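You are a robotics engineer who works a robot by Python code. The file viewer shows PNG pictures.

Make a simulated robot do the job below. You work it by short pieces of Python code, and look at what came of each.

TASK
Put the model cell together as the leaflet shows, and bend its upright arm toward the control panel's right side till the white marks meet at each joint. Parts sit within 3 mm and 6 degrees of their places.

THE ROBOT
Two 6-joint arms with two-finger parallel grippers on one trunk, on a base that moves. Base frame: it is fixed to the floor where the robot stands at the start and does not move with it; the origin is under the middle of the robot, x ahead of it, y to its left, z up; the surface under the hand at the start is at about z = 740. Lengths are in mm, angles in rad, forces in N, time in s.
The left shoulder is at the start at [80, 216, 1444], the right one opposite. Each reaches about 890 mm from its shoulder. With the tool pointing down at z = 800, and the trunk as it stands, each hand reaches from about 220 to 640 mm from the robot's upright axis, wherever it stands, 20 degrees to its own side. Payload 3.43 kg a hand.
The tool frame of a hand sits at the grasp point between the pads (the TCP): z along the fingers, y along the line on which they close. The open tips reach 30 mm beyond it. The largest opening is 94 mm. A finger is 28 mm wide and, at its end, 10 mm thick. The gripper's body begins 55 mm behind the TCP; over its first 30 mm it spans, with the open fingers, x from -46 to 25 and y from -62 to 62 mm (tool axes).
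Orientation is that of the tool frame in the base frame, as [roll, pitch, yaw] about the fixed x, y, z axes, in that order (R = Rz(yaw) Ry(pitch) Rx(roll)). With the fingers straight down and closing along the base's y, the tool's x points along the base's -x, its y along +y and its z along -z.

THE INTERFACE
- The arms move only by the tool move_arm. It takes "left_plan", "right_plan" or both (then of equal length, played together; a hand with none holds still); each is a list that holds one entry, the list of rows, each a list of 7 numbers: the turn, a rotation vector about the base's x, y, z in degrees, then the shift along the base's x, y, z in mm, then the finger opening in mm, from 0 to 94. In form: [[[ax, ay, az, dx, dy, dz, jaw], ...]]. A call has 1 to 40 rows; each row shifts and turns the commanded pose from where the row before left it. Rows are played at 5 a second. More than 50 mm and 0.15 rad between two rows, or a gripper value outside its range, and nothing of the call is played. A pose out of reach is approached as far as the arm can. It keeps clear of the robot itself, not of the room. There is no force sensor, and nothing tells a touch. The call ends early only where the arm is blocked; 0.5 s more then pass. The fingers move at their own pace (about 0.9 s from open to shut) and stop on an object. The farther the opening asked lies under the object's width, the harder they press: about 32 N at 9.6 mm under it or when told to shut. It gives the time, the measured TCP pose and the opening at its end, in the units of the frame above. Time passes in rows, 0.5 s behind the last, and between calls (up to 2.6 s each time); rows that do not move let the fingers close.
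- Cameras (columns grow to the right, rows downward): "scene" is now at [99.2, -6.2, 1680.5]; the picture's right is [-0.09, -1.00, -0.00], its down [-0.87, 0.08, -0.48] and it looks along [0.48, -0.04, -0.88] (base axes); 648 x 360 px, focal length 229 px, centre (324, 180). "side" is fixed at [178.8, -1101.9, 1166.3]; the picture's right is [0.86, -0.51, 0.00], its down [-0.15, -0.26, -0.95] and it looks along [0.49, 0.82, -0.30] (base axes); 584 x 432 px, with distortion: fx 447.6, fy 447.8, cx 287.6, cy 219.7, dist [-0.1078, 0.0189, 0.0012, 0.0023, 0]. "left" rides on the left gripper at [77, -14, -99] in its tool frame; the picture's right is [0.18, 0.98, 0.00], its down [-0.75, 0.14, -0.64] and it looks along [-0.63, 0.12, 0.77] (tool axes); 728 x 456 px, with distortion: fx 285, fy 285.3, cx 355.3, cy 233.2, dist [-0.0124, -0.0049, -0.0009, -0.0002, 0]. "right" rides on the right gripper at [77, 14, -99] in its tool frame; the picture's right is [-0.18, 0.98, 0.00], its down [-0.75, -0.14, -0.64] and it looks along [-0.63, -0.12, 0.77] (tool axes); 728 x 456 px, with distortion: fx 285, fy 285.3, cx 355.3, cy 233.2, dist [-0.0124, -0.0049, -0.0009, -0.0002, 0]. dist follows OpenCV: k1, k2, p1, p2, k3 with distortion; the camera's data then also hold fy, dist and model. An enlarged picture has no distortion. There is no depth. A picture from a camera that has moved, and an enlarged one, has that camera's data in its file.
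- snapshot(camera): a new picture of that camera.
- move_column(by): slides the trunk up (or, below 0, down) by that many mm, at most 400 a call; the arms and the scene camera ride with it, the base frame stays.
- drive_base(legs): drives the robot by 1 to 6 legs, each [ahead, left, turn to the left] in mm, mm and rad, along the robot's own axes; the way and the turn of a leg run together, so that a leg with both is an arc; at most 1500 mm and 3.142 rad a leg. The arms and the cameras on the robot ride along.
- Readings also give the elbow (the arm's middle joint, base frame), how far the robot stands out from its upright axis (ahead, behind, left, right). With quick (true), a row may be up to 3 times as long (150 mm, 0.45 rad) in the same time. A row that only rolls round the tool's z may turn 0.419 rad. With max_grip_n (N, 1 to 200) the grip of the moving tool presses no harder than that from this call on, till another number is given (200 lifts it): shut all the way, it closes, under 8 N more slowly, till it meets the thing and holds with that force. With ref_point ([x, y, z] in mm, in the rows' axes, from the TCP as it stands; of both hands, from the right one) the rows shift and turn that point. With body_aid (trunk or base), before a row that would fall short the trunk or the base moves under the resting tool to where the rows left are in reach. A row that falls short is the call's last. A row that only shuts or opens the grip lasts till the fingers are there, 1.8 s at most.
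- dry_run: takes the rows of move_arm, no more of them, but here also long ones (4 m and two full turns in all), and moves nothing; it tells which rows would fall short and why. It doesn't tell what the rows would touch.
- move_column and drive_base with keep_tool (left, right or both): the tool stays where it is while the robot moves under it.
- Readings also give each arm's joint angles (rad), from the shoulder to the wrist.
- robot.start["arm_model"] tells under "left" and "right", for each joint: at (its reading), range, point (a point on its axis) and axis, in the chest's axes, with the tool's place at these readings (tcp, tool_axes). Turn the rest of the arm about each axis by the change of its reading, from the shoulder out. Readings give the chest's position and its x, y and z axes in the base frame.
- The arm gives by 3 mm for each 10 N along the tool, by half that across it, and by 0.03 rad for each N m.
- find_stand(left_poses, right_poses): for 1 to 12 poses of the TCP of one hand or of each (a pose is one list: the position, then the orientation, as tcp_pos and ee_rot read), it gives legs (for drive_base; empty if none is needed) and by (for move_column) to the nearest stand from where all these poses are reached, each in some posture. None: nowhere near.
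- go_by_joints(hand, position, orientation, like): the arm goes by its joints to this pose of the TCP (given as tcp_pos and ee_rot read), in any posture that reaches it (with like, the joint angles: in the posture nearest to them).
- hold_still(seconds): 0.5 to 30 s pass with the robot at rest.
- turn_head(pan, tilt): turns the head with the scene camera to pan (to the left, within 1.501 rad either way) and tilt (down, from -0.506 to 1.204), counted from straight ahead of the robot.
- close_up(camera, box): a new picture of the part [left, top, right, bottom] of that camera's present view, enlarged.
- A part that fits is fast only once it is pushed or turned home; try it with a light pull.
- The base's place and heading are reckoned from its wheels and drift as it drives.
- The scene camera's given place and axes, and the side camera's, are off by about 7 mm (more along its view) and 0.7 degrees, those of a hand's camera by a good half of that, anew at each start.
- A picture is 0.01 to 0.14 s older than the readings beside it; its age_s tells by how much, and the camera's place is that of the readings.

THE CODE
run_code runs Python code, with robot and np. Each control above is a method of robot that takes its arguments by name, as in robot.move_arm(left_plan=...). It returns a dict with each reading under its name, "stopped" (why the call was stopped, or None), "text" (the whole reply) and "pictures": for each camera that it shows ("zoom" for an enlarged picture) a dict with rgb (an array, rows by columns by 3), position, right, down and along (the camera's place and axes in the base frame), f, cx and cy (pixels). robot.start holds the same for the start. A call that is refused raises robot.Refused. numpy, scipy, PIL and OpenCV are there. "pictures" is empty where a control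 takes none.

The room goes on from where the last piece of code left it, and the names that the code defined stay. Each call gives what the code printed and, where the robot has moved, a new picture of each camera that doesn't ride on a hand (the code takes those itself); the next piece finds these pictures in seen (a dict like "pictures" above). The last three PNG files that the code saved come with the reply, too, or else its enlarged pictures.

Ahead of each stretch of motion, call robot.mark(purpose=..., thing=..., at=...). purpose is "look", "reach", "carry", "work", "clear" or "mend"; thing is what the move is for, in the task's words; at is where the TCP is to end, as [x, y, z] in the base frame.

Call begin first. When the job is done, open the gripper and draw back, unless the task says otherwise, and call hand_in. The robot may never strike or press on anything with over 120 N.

Request:
begin()

```text
The code runs in /workdir/runs/start0.
time_s: 0.0
left_tcp_pos: [527.0, 69.0, 998.6]
left_ee_rot: [3.141, 0.0, -3.141]
left_finger_gap: 93.7
left_joint angles: [-0.319, 0.363, 0.0, 1.599, 0.0, -1.962, 0.319]
left_elbow: [236.4, 166.2, 1120.0]
right_tcp_pos: [468.7, -433.4, 999.1]
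right_ee_rot: [-3.141, 0.0, -3.141]
right_finger_gap: 94.0
right_joint angles: [0.511, 0.295, 0.0, 1.702, 0.0, -1.997, -0.511]
right_elbow: [206.2, -285.5, 1108.7]
trunk travel left (down, up): [-775.0, 65.0]
robot x, y, heading: [-0.8, 2.3, -0.005]
stands out: [576.0, 332.0, 304.0, 495.0]
chest position: [-0.3, -0.4, 1443.3]
chest axes: [[1.0, 0.0, -0.0002], [0.0, 1.0, 0.0001], [0.0002, -0.0001, 1.0]]
head pan, tilt: [-0.087, 1.07]
at 0 s; pictures: scene, side
```

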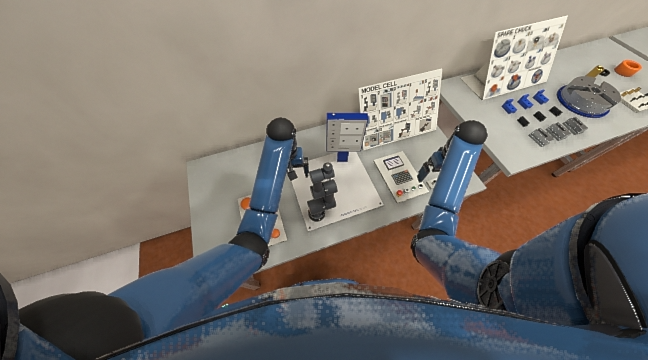

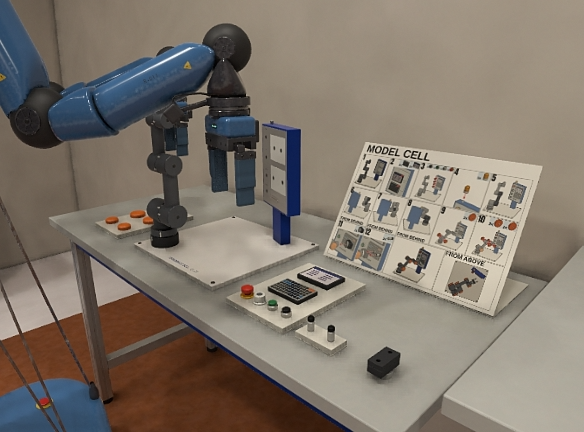

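```python
from PIL import Image
import json
def save(p,name,scale=1):
    im=Image.fromarray(p['rgb'])
    if scale!=1: im=im.resize((int(im.width*scale),int(im.height*scale)),Image.LANCZOS)
    im.save(name)
r=robot.close_up(camera='side',box=[320,130,550,320]); z=r['pictures']['zoom']; print(z['rgb'].shape, r['text']); save(z,'leaf.png')
print(robot.start.keys())
print(robot.start['arm_model'])
```

```text
(436, 584, 3) 2.21 times; it has an f, cx and cy of its own
dict_keys(['stopped', 'text', 'time_s', 'left_tcp_pos', 'left_ee_rot', 'left_finger_gap', 'left_joint angles', 'left_elbow', 'right_tcp_pos', 'right_ee_rot', 'right_finger_gap', 'right_joint angles', 'right_elbow', 'trunk travel left (down, up)', 'robot x, y, heading', 'stands out', 'chest position', 'chest axes', 'head pan, tilt', 'pictures', 'arm_model'])
{'left': {'at': [-0.3187, 0.36303, 0.0, 1.59942, 0.0, -1.96245, 0.3187], 'range': [[-1.8675, 1.8675], [-1.15192, 2.16421], [0.0, 0.0], [0.03491, 2.56563], [-2.86234, 2.86234], [-2.00713, 2.00713], [-3.00197, 3.00197]], 'point': [[79.6, 215.8, 102.1], [79.7, 215.7, 0.2], [116.4, 203.6, -101.4], [234.8, 164.5, -325.4], [337.4, 130.7, -320.8], [526.9, 68.1, -238.3], [527.0, 68.1, -308.3]], 'axis': [[-0.0002, 0.0001, 1.0], [-0.3134, -0.9496, 0.0], [0.0, 0.0, 0.0], [-0.3134, -0.9496, 0.0], [-0.8776, 0.2896, -0.382], [-0.3134, -0.9496, 0.0], [-0.0003, 0.0001, 1.0]], 'slides': [False, False, False, False, False, False, False], 'tcp': [527.0, 68.1, -443.3], 'tool_axes': [[-1.0, 0.0, -0.0003], [0.0, 1.0, -0.0001], [0.0003, -0.0001, -1.0]]}, 'right': {'at': [0.51103, 0.29426, 0.0, 1.70222, 0.0, -1.99666, -0.51121], 'range': [[-1.8675, 1.8675], [-1.15192, 2.16421], [0.0, 0.0], [0.03491, 2.56563], [-2.86234, 2.86234], [-2.00713, 2.00713], [-3.00197, 3.00197]], 'point':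 [[79.6, -215.5, 102.1], [79.7, -215.5, 0.2], [107.2, -231.0, -103.8], [202.3, -284.3, -335.8], [296.4, -337.0, -327.5], [467.9, -433.2, -238.3], [467.9, -433.2, -308.3]], 'axis': [[0.0002, -0.0001, -1.0], [-0.4892, -0.8722, 0.0], [0.0, 0.0, 0.0], [-0.4892, -0.8722, 0.0], [0.7942, -0.4454, 0.4133], [-0.4892, -0.8722, 0.0], [0.0002, -0.0001, -1.0]], 'slides': [False, False, False, False, False, False, False], 'tcp': [467.9, -433.3, -443.3], 'tool_axes': [[-1.0, 0.0, -0.0002], [0.0, 1.0, -0.0001], [0.0002, -0.0001, -1.0]]}}
at 0 s; pictures: leaf.png
```

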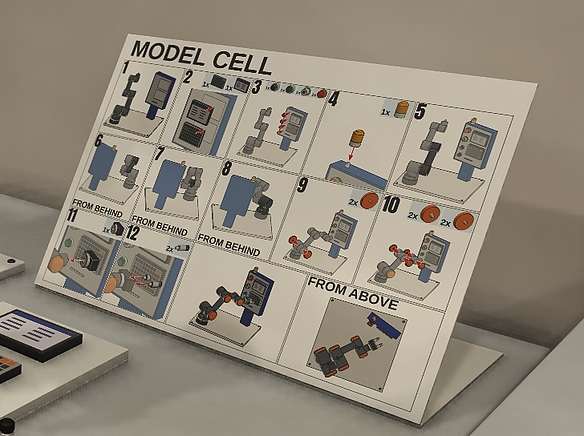

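```python
def zoom(cam,box,name,scale=2):
    r=robot.close_up(camera=cam,box=box); z=r['pictures']['zoom']; save(z,name,scale); return z
z=zoom('side',[350,145,447,217],'a.png')
z=zoom('side',[435,155,532,227],'b.png')
z=zoom('side',[330,195,427,267],'c.png')
```

```text
at 0 s; pictures: a.png, b.png, c.png
```

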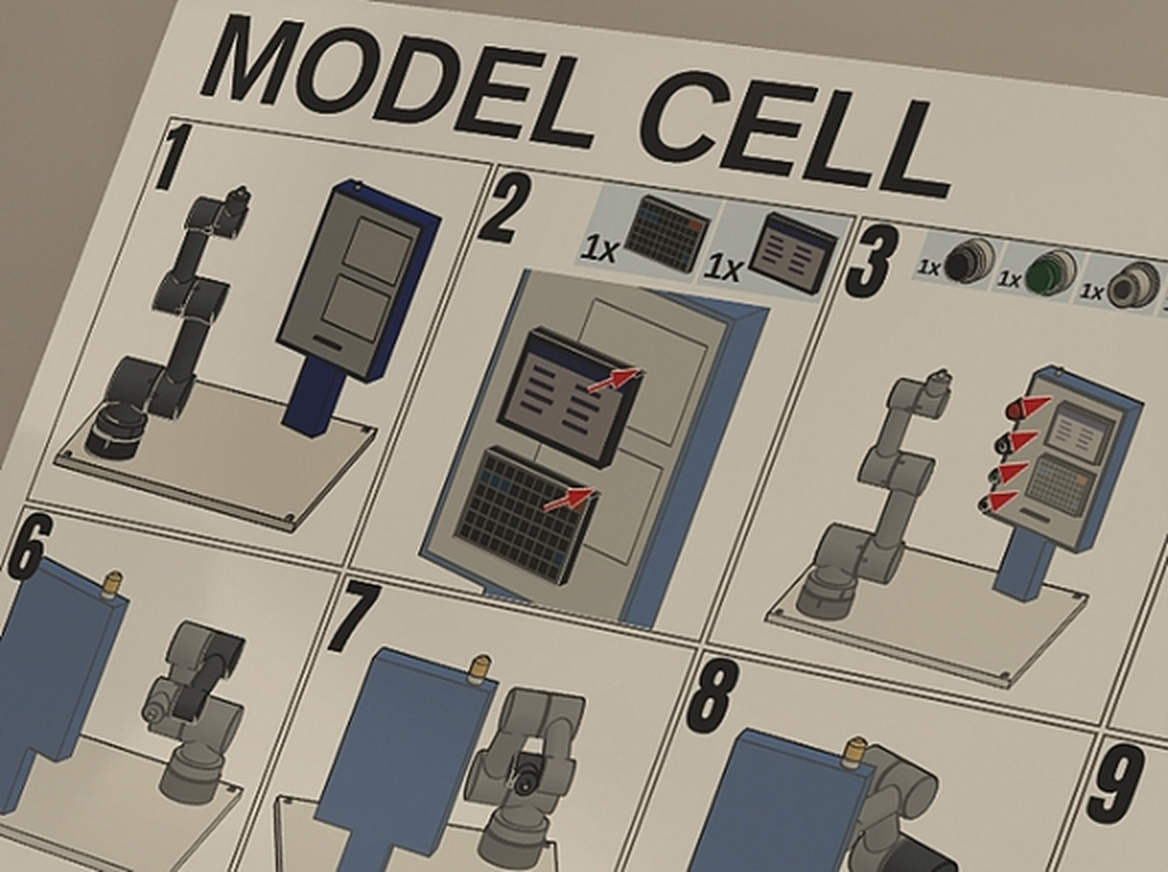

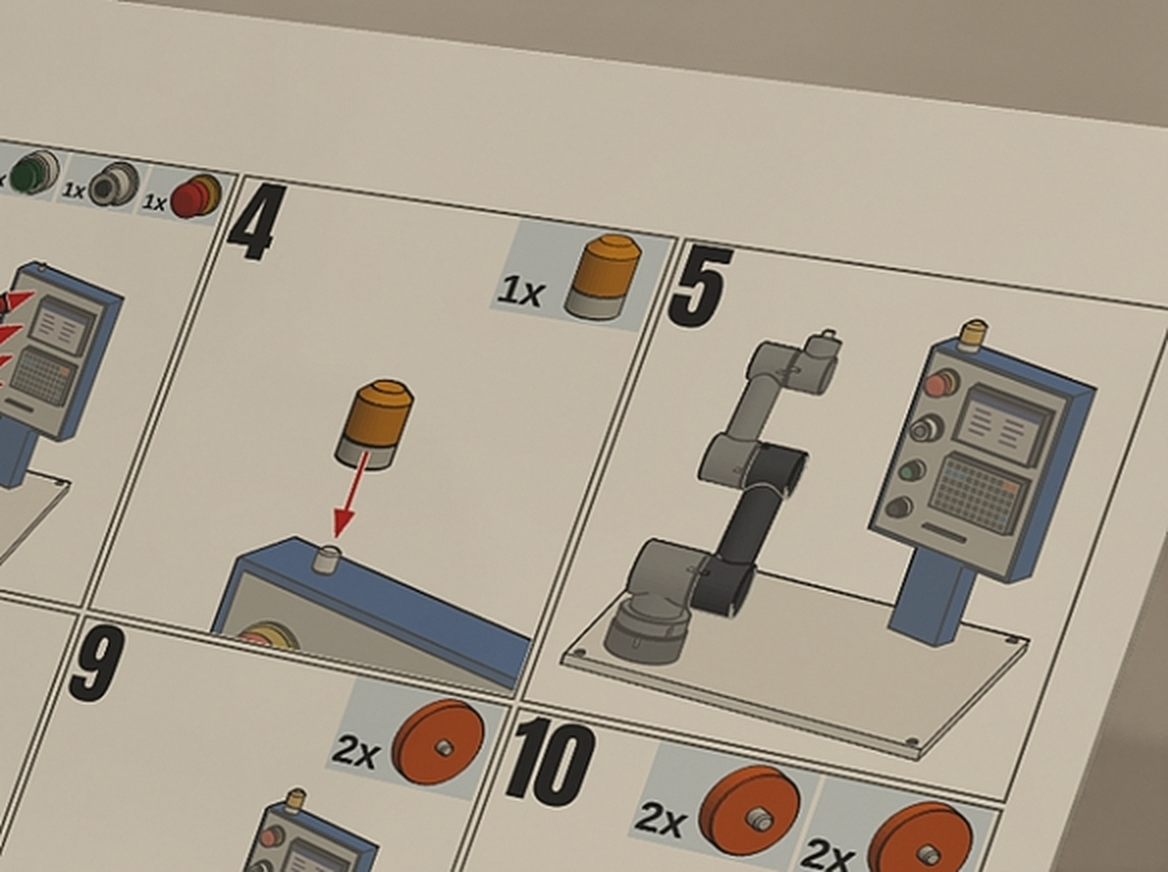

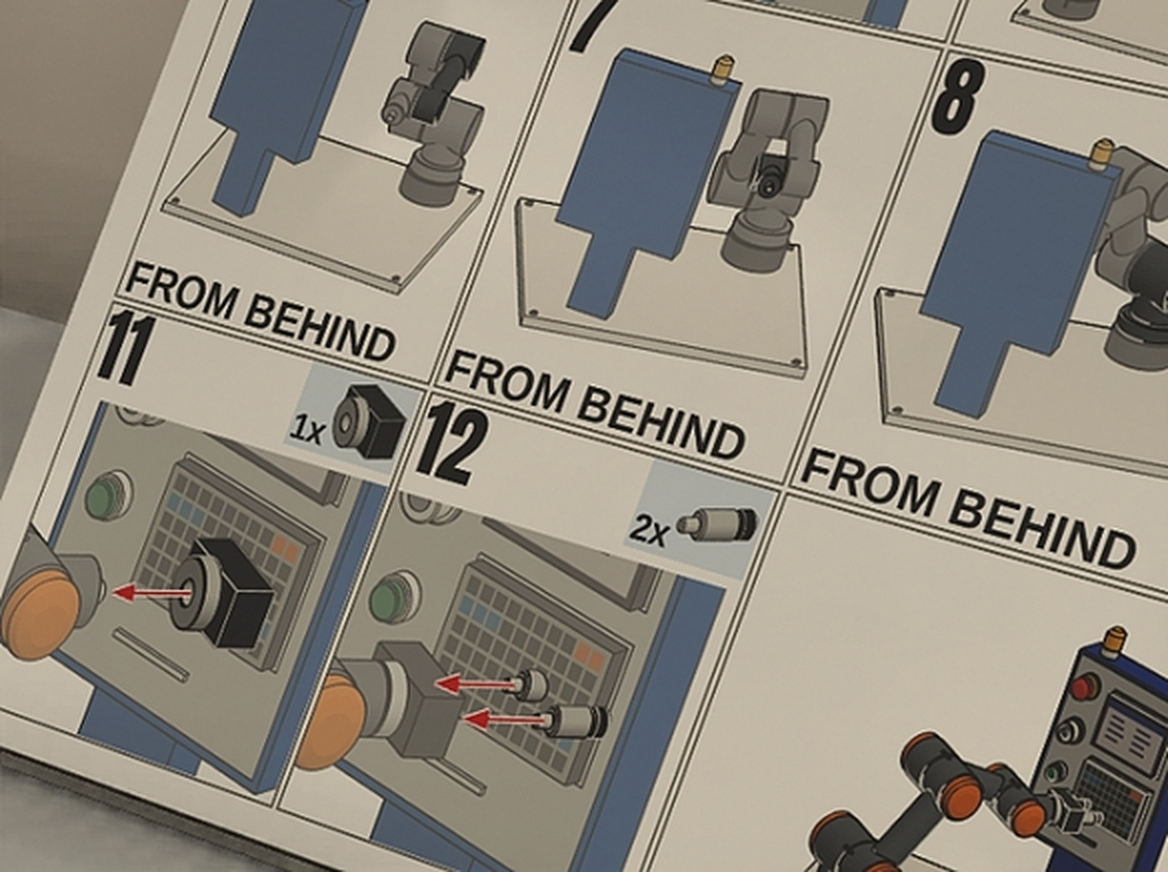

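```python
z=zoom('side',[425,195,522,267],'a.png')
z=zoom('side',[330,215,427,287],'b.png')
z=zoom('side',[405,235,502,307],'c.png')
```

```text
at 0 s; pictures: a.png, b.png, c.png
```

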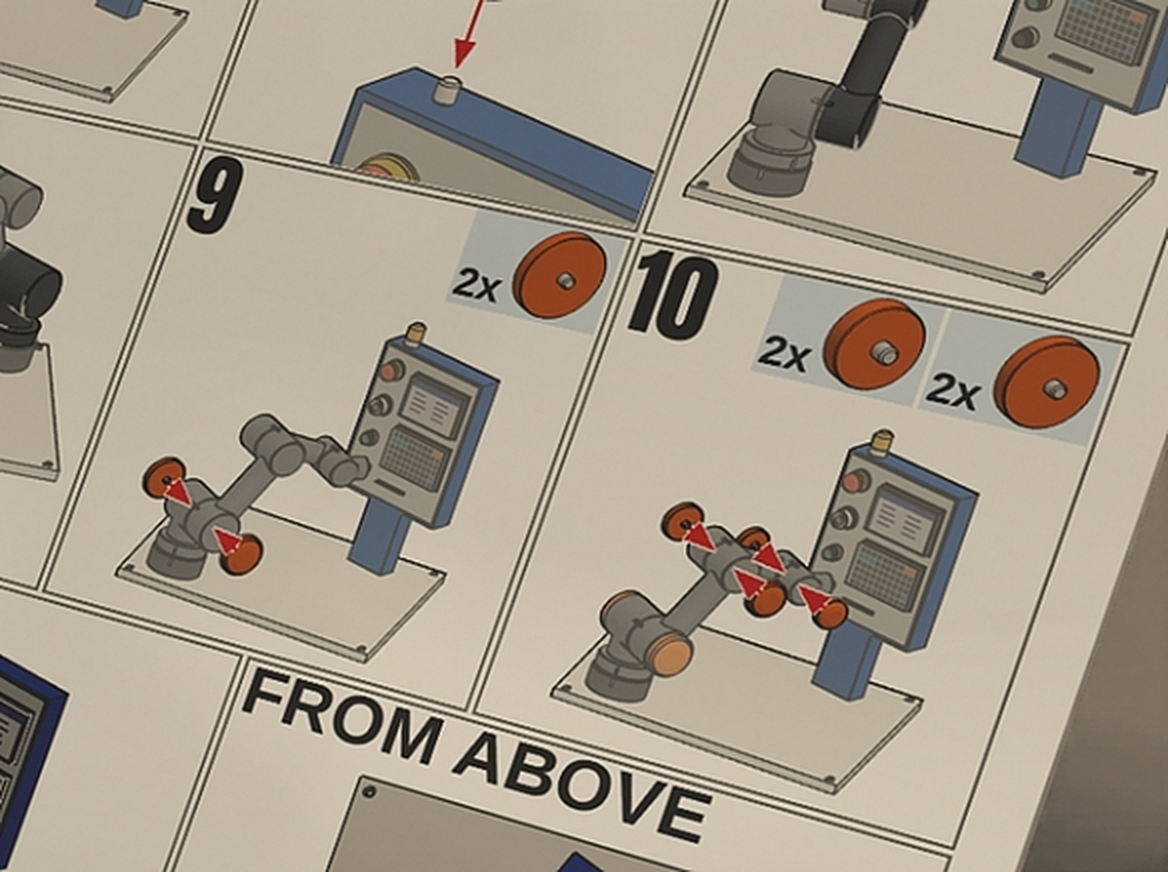

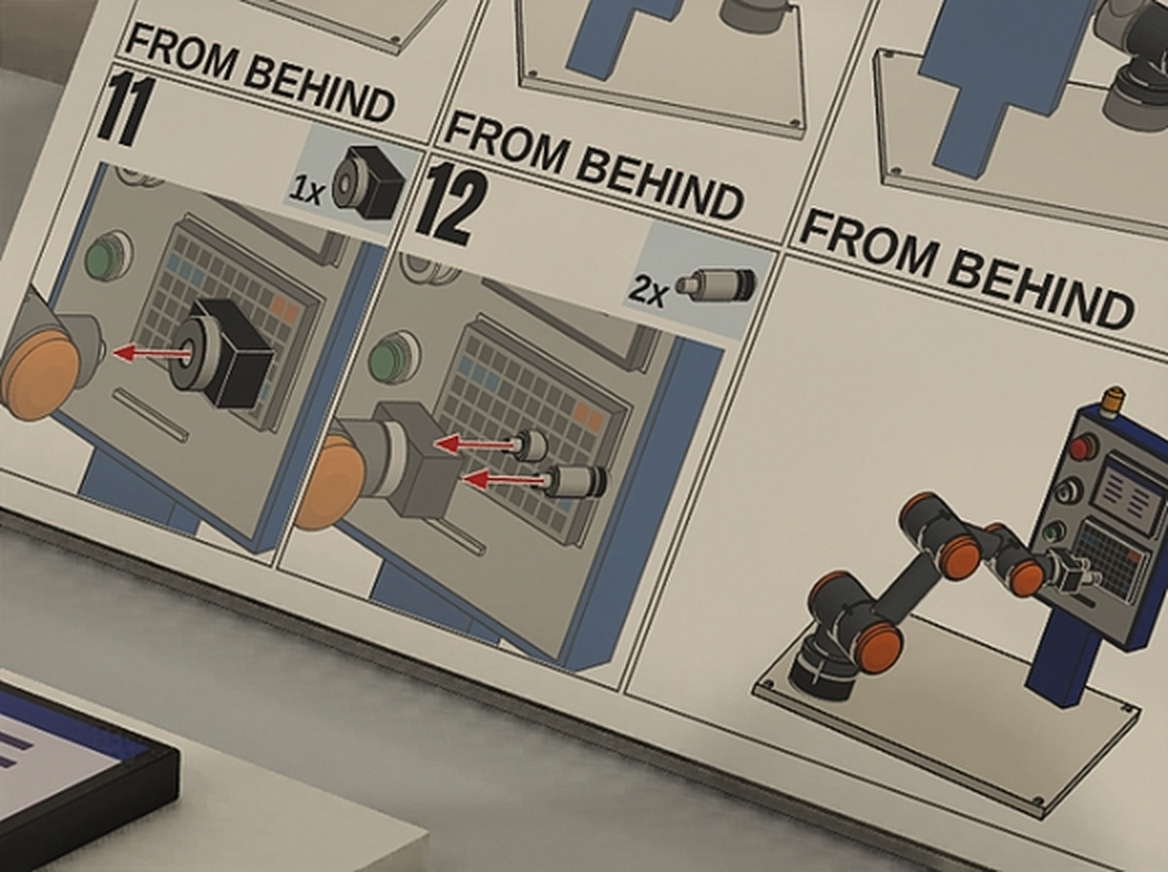

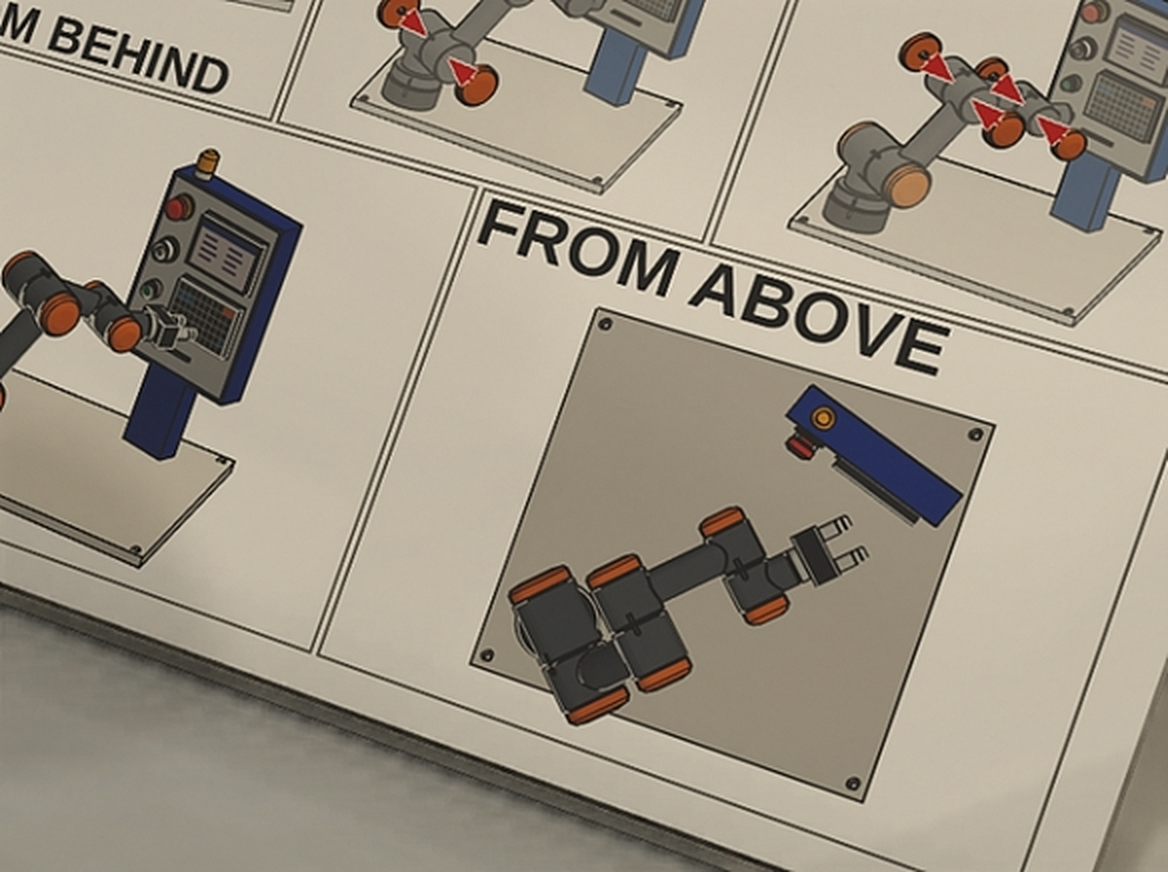

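```python
z=zoom('side',[210,250,420,400],'a.png')
z=zoom('side',[80,100,330,300],'b.png')
z=zoom('scene',[225,60,485,250],'c.png')
```

```text
at 0 s; pictures: a.png, b.png, c.png
```

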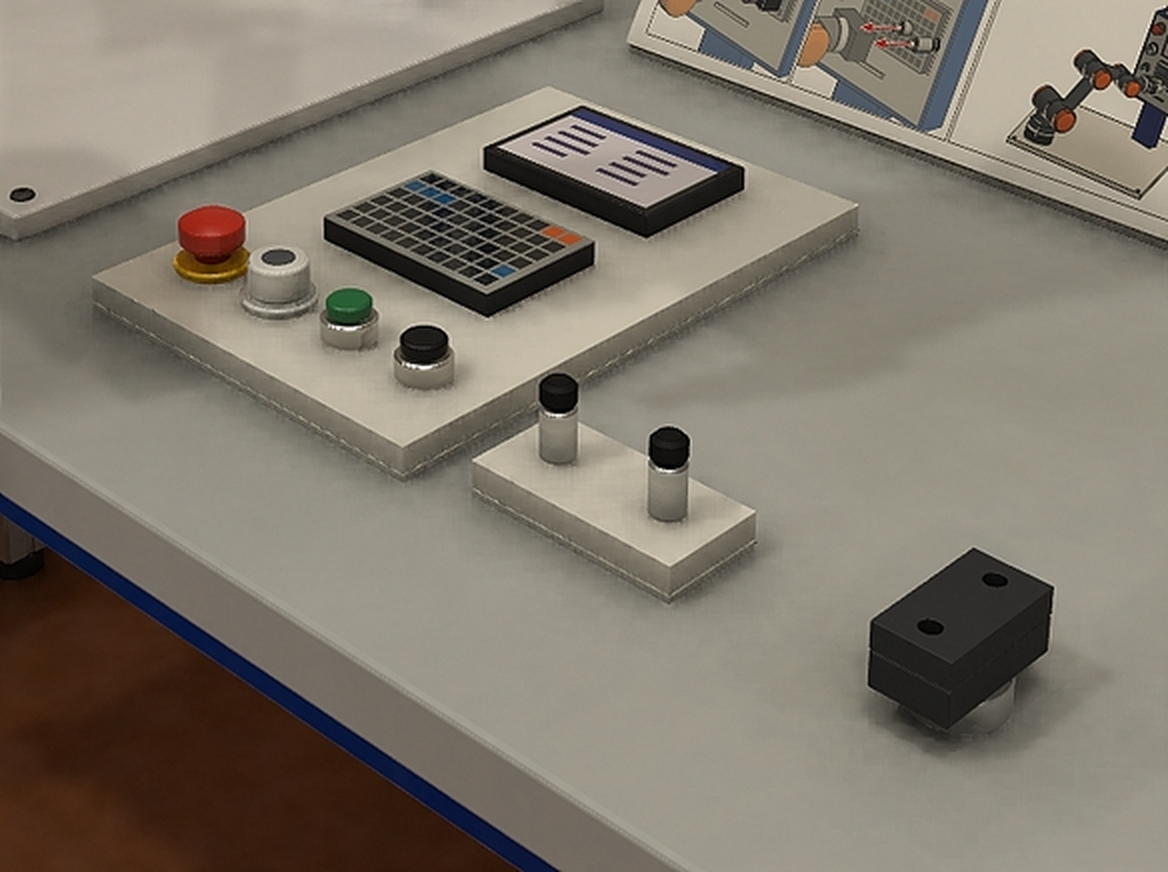

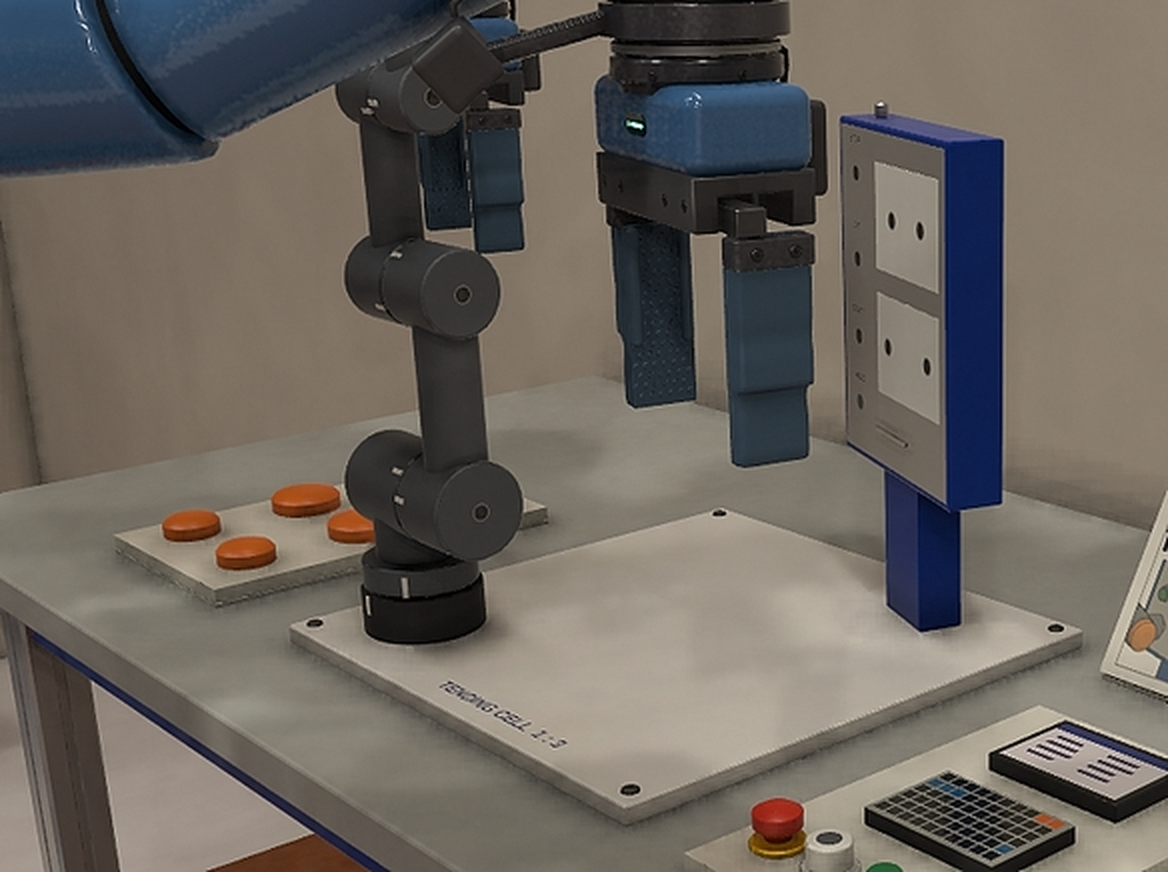

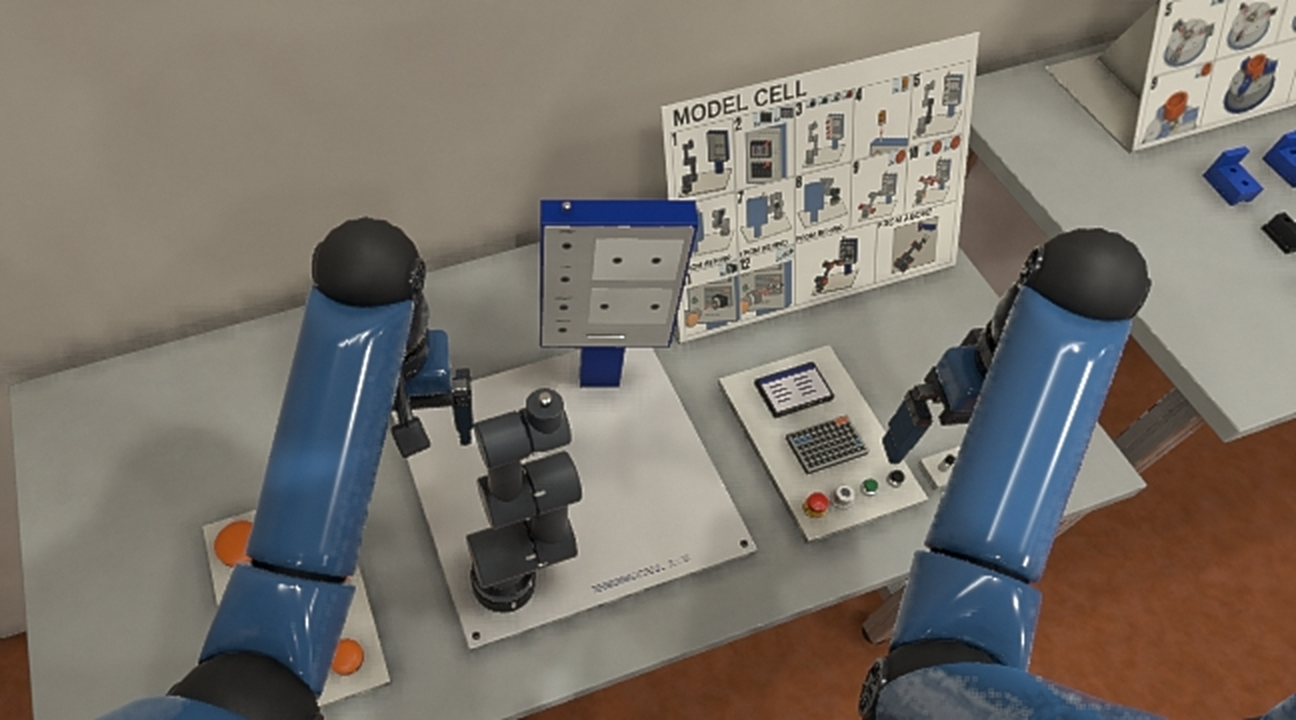

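```python
L0=robot.snapshot(camera='left')['pictures']['left']; R0=robot.snapshot(camera='right')['pictures']['right']
save(L0,'a.png',2); save(R0,'b.png',2)
print({k:v for k,v in L0.items() if k!='rgb'})
print({k:v for k,v in R0.items() if k!='rgb'})
S0=robot.start['pictures']['side']; C0=robot.start['pictures']['scene']
print({k:v for k,v in S0.items() if k!='rgb'})
print({k:v for k,v in C0.items() if k!='rgb'})
print({k:v for k,v in z.items() if k!='rgb'})
```

```text
{'position': array([ 451.4,   53.3, 1099.1]), 'right': array([-1.820e-01,  9.833e-01, -9.000e-04]), 'down': array([0.7551, 0.1403, 0.6404]), 'along': array([ 0.6298,  0.1159, -0.768 ]), 'f': 285.0, 'cx': 355.3, 'cy': 233.2, 'fy': 285.3, 'dist': array([-0.0124, -0.0049, -0.0009, -0.0002,  0.    ]), 'model': 'radial', 'age_s': 0.129}
{'position': array([ 392.1, -418. , 1099.4]), 'right': array([1.839e-01, 9.829e-01, 9.000e-04]), 'down': array([ 0.7537, -0.1416,  0.6419]), 'along': array([ 0.631 , -0.1174, -0.7668]), 'f': 285.0, 'cx': 355.3, 'cy': 233.2, 'fy': 285.3, 'dist': array([-0.0124, -0.0049, -0.0009, -0.0002,  0.    ]), 'model': 'radial', 'age_s': 0.127}
{'position': array([  178.8, -1101.9,  1166.3]), 'right': array([ 0.86  , -0.5104,  0.    ]), 'down': array([-0.1541, -0.2596, -0.9533]), 'along': array([ 0.4866,  0.8198, -0.3019]), 'f': 447.6, 'cx': 287.6, 'cy': 219.7, 'fy': 447.8, 'dist': array([-0.1078,  0.0189,  0.0012,  0.0023,  0.    ]), 'model': 'radial', 'age_s': 0.115}
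{'position': array([  99.2,   -6.2, 1680.5]), 'right': array([-8.770e-02, -9.962e-01, -1.000e-04]), 'down': array([-0.8735,  0.0769, -0.4807]), 'along': array([ 0.4788, -0.0421, -0.8769]), 'f': 229.1, 'cx': 324.0, 'cy': 180.0, 'age_s': 0.131}
{'position': array([  99.2,   -6.2, 1680.5]), 'right': array([-8.770e-02, -9.962e-01, -1.000e-04]), 'down': array([-0.8735,  0.0769, -0.4807]), 'along': array([ 0.4788, -0.0421, -0.8769]), 'f': 434.1, 'cx': 265.3, 'cy': 227.4, 'age_s': 0.131}
at 0 s; pictures: a.png, b.png
```

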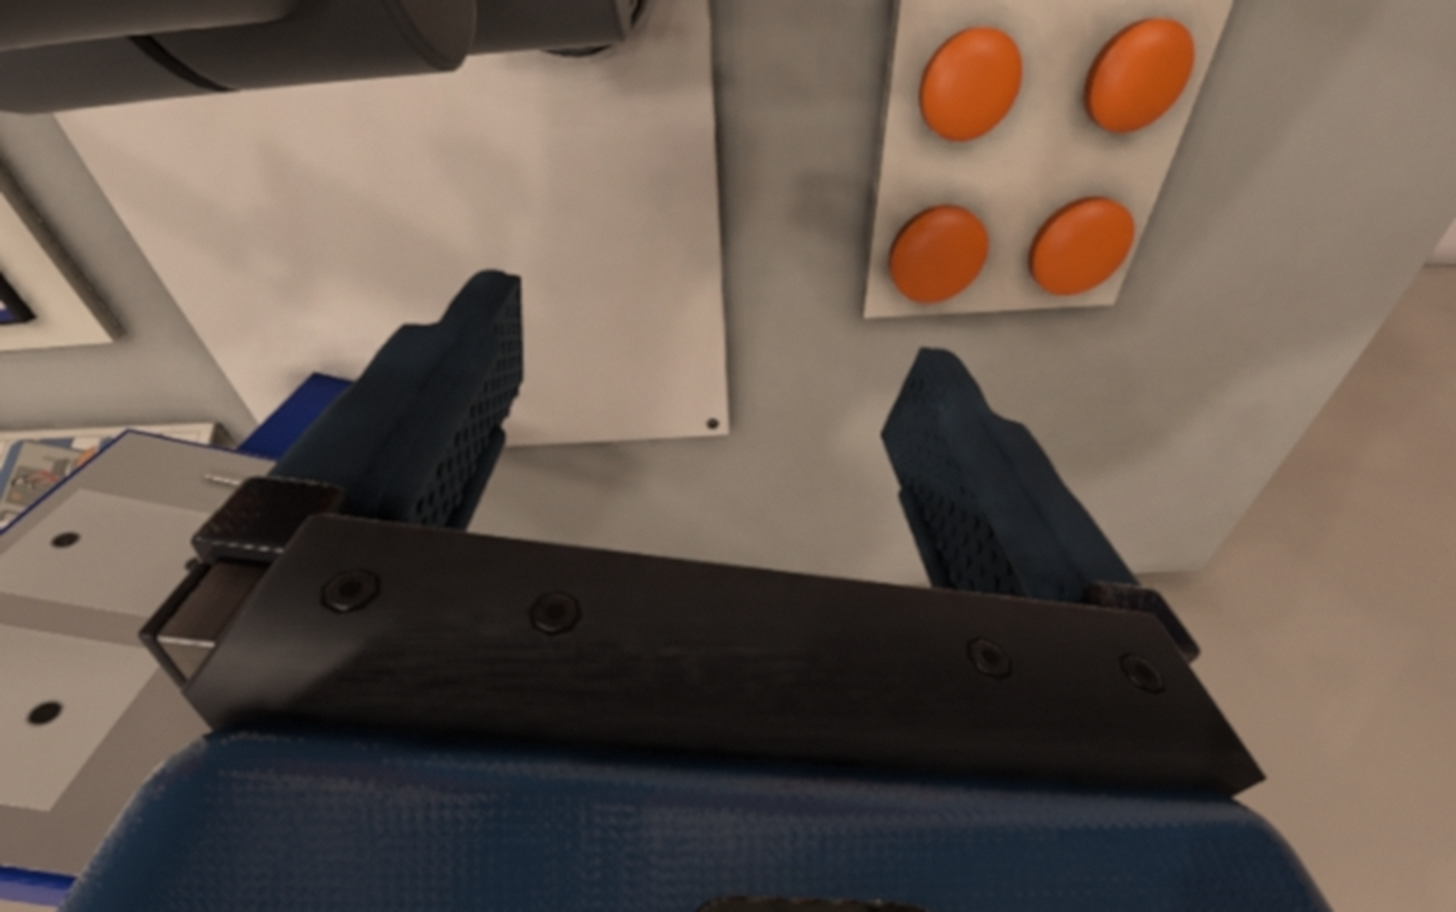

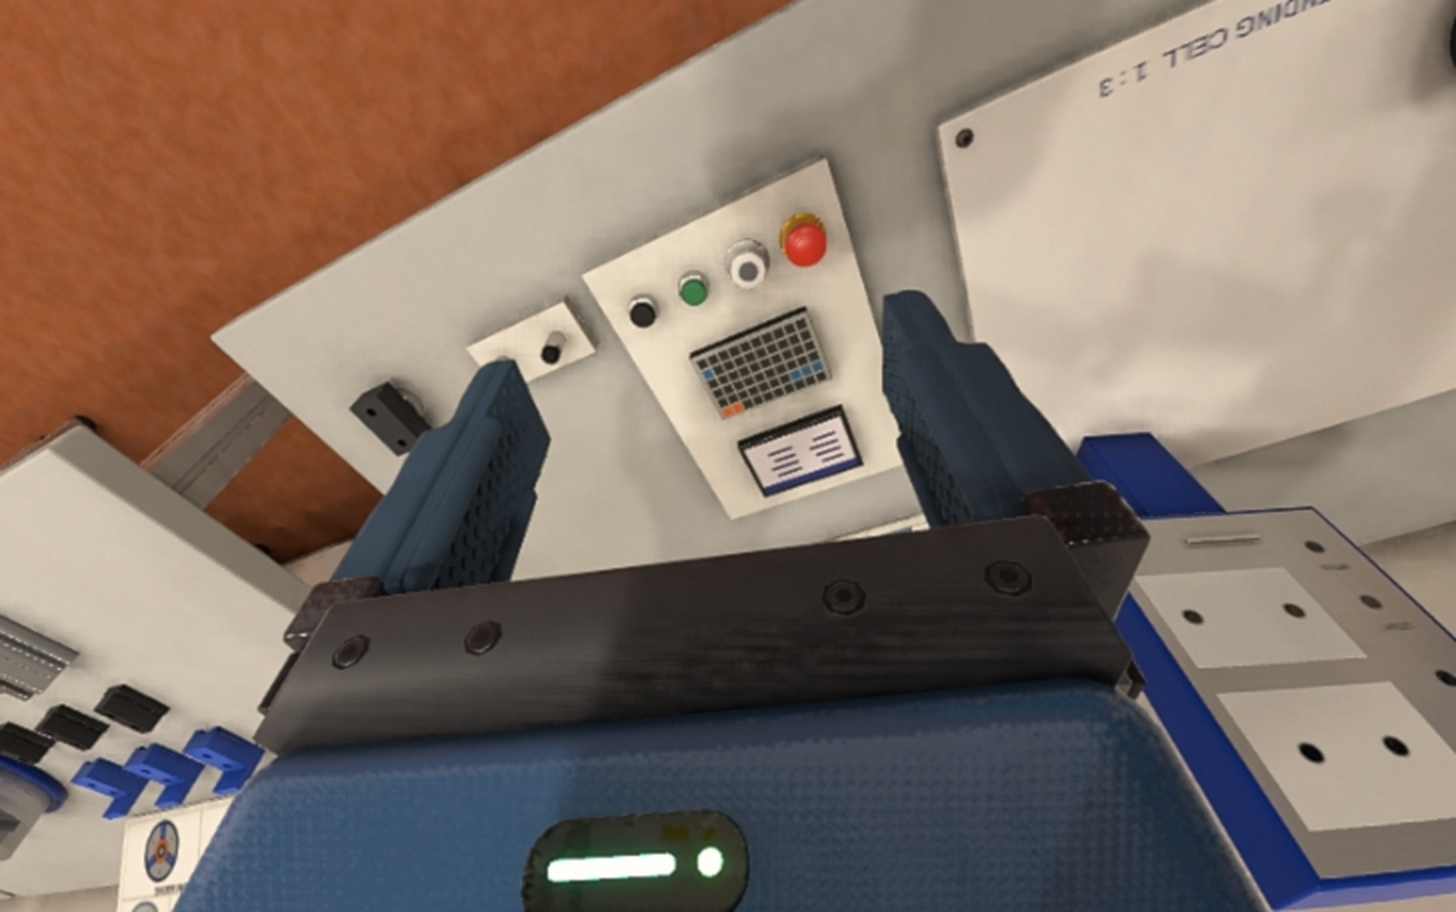

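```python
z=zoom('side',[40,170,200,288],'a.png')
z=zoom('scene',[180,150,340,290],'b.png')
z=zoom('side',[125,95,222,167],'c.png')
```

```text
at 0 s; pictures: a.png, b.png, c.png
```

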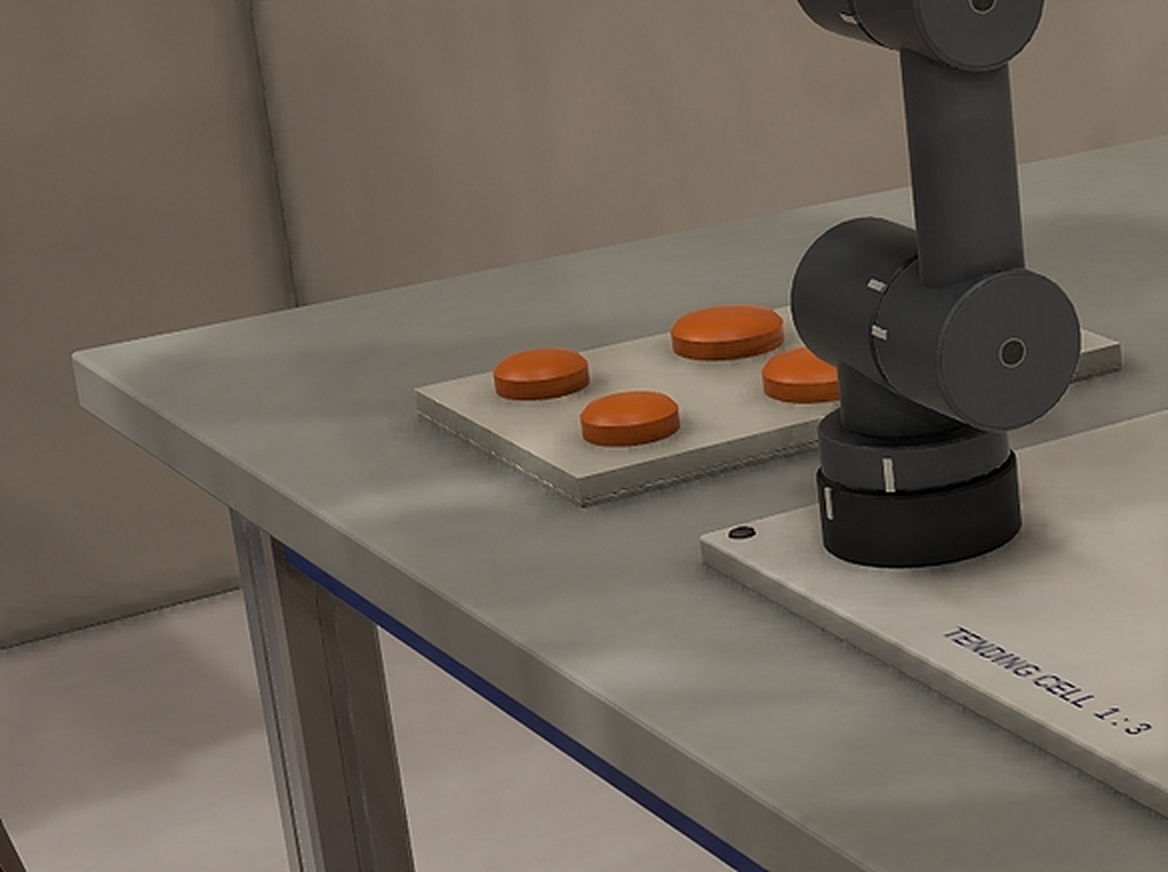

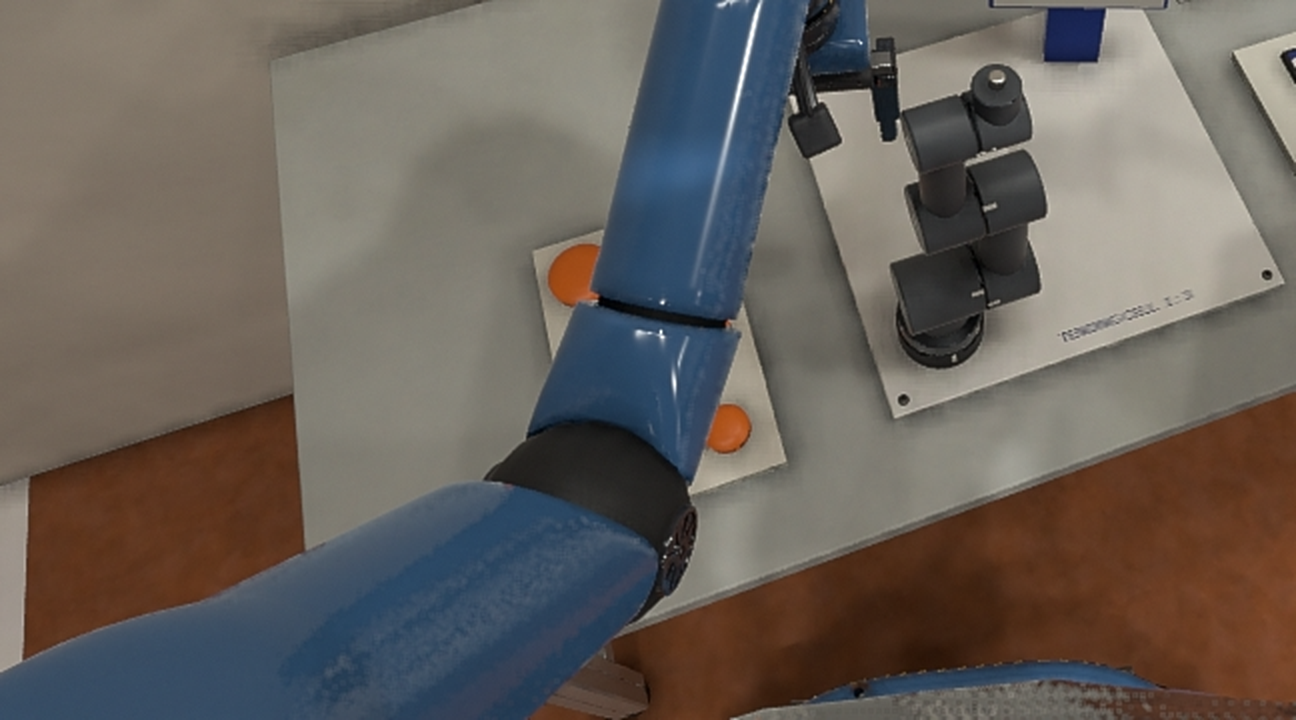

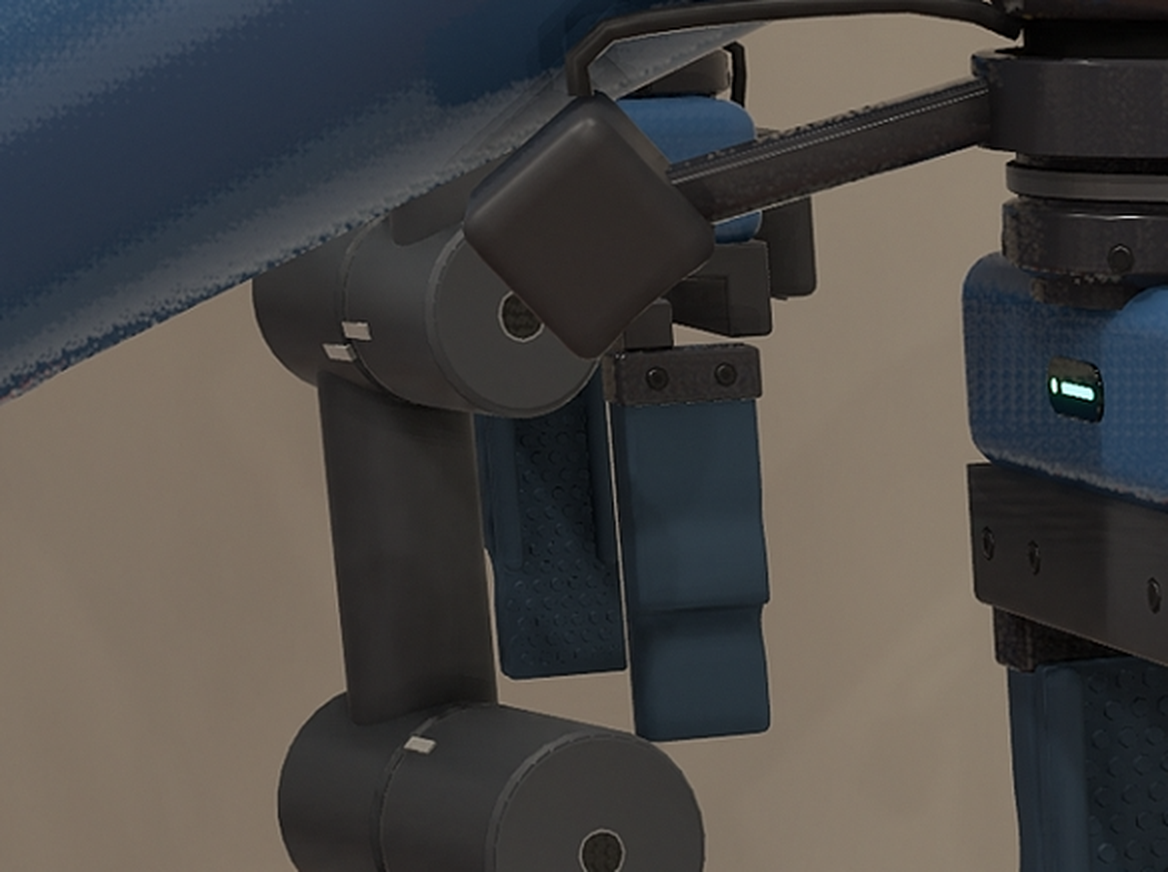

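```python
z=zoom('side',[340,230,584,432],'a.png')
z=zoom('scene',[400,10,648,190],'b.png')
z=zoom('side',[230,110,360,270],'c.png')
```

```text
at 0 s; pictures: a.png, b.png, c.png
```

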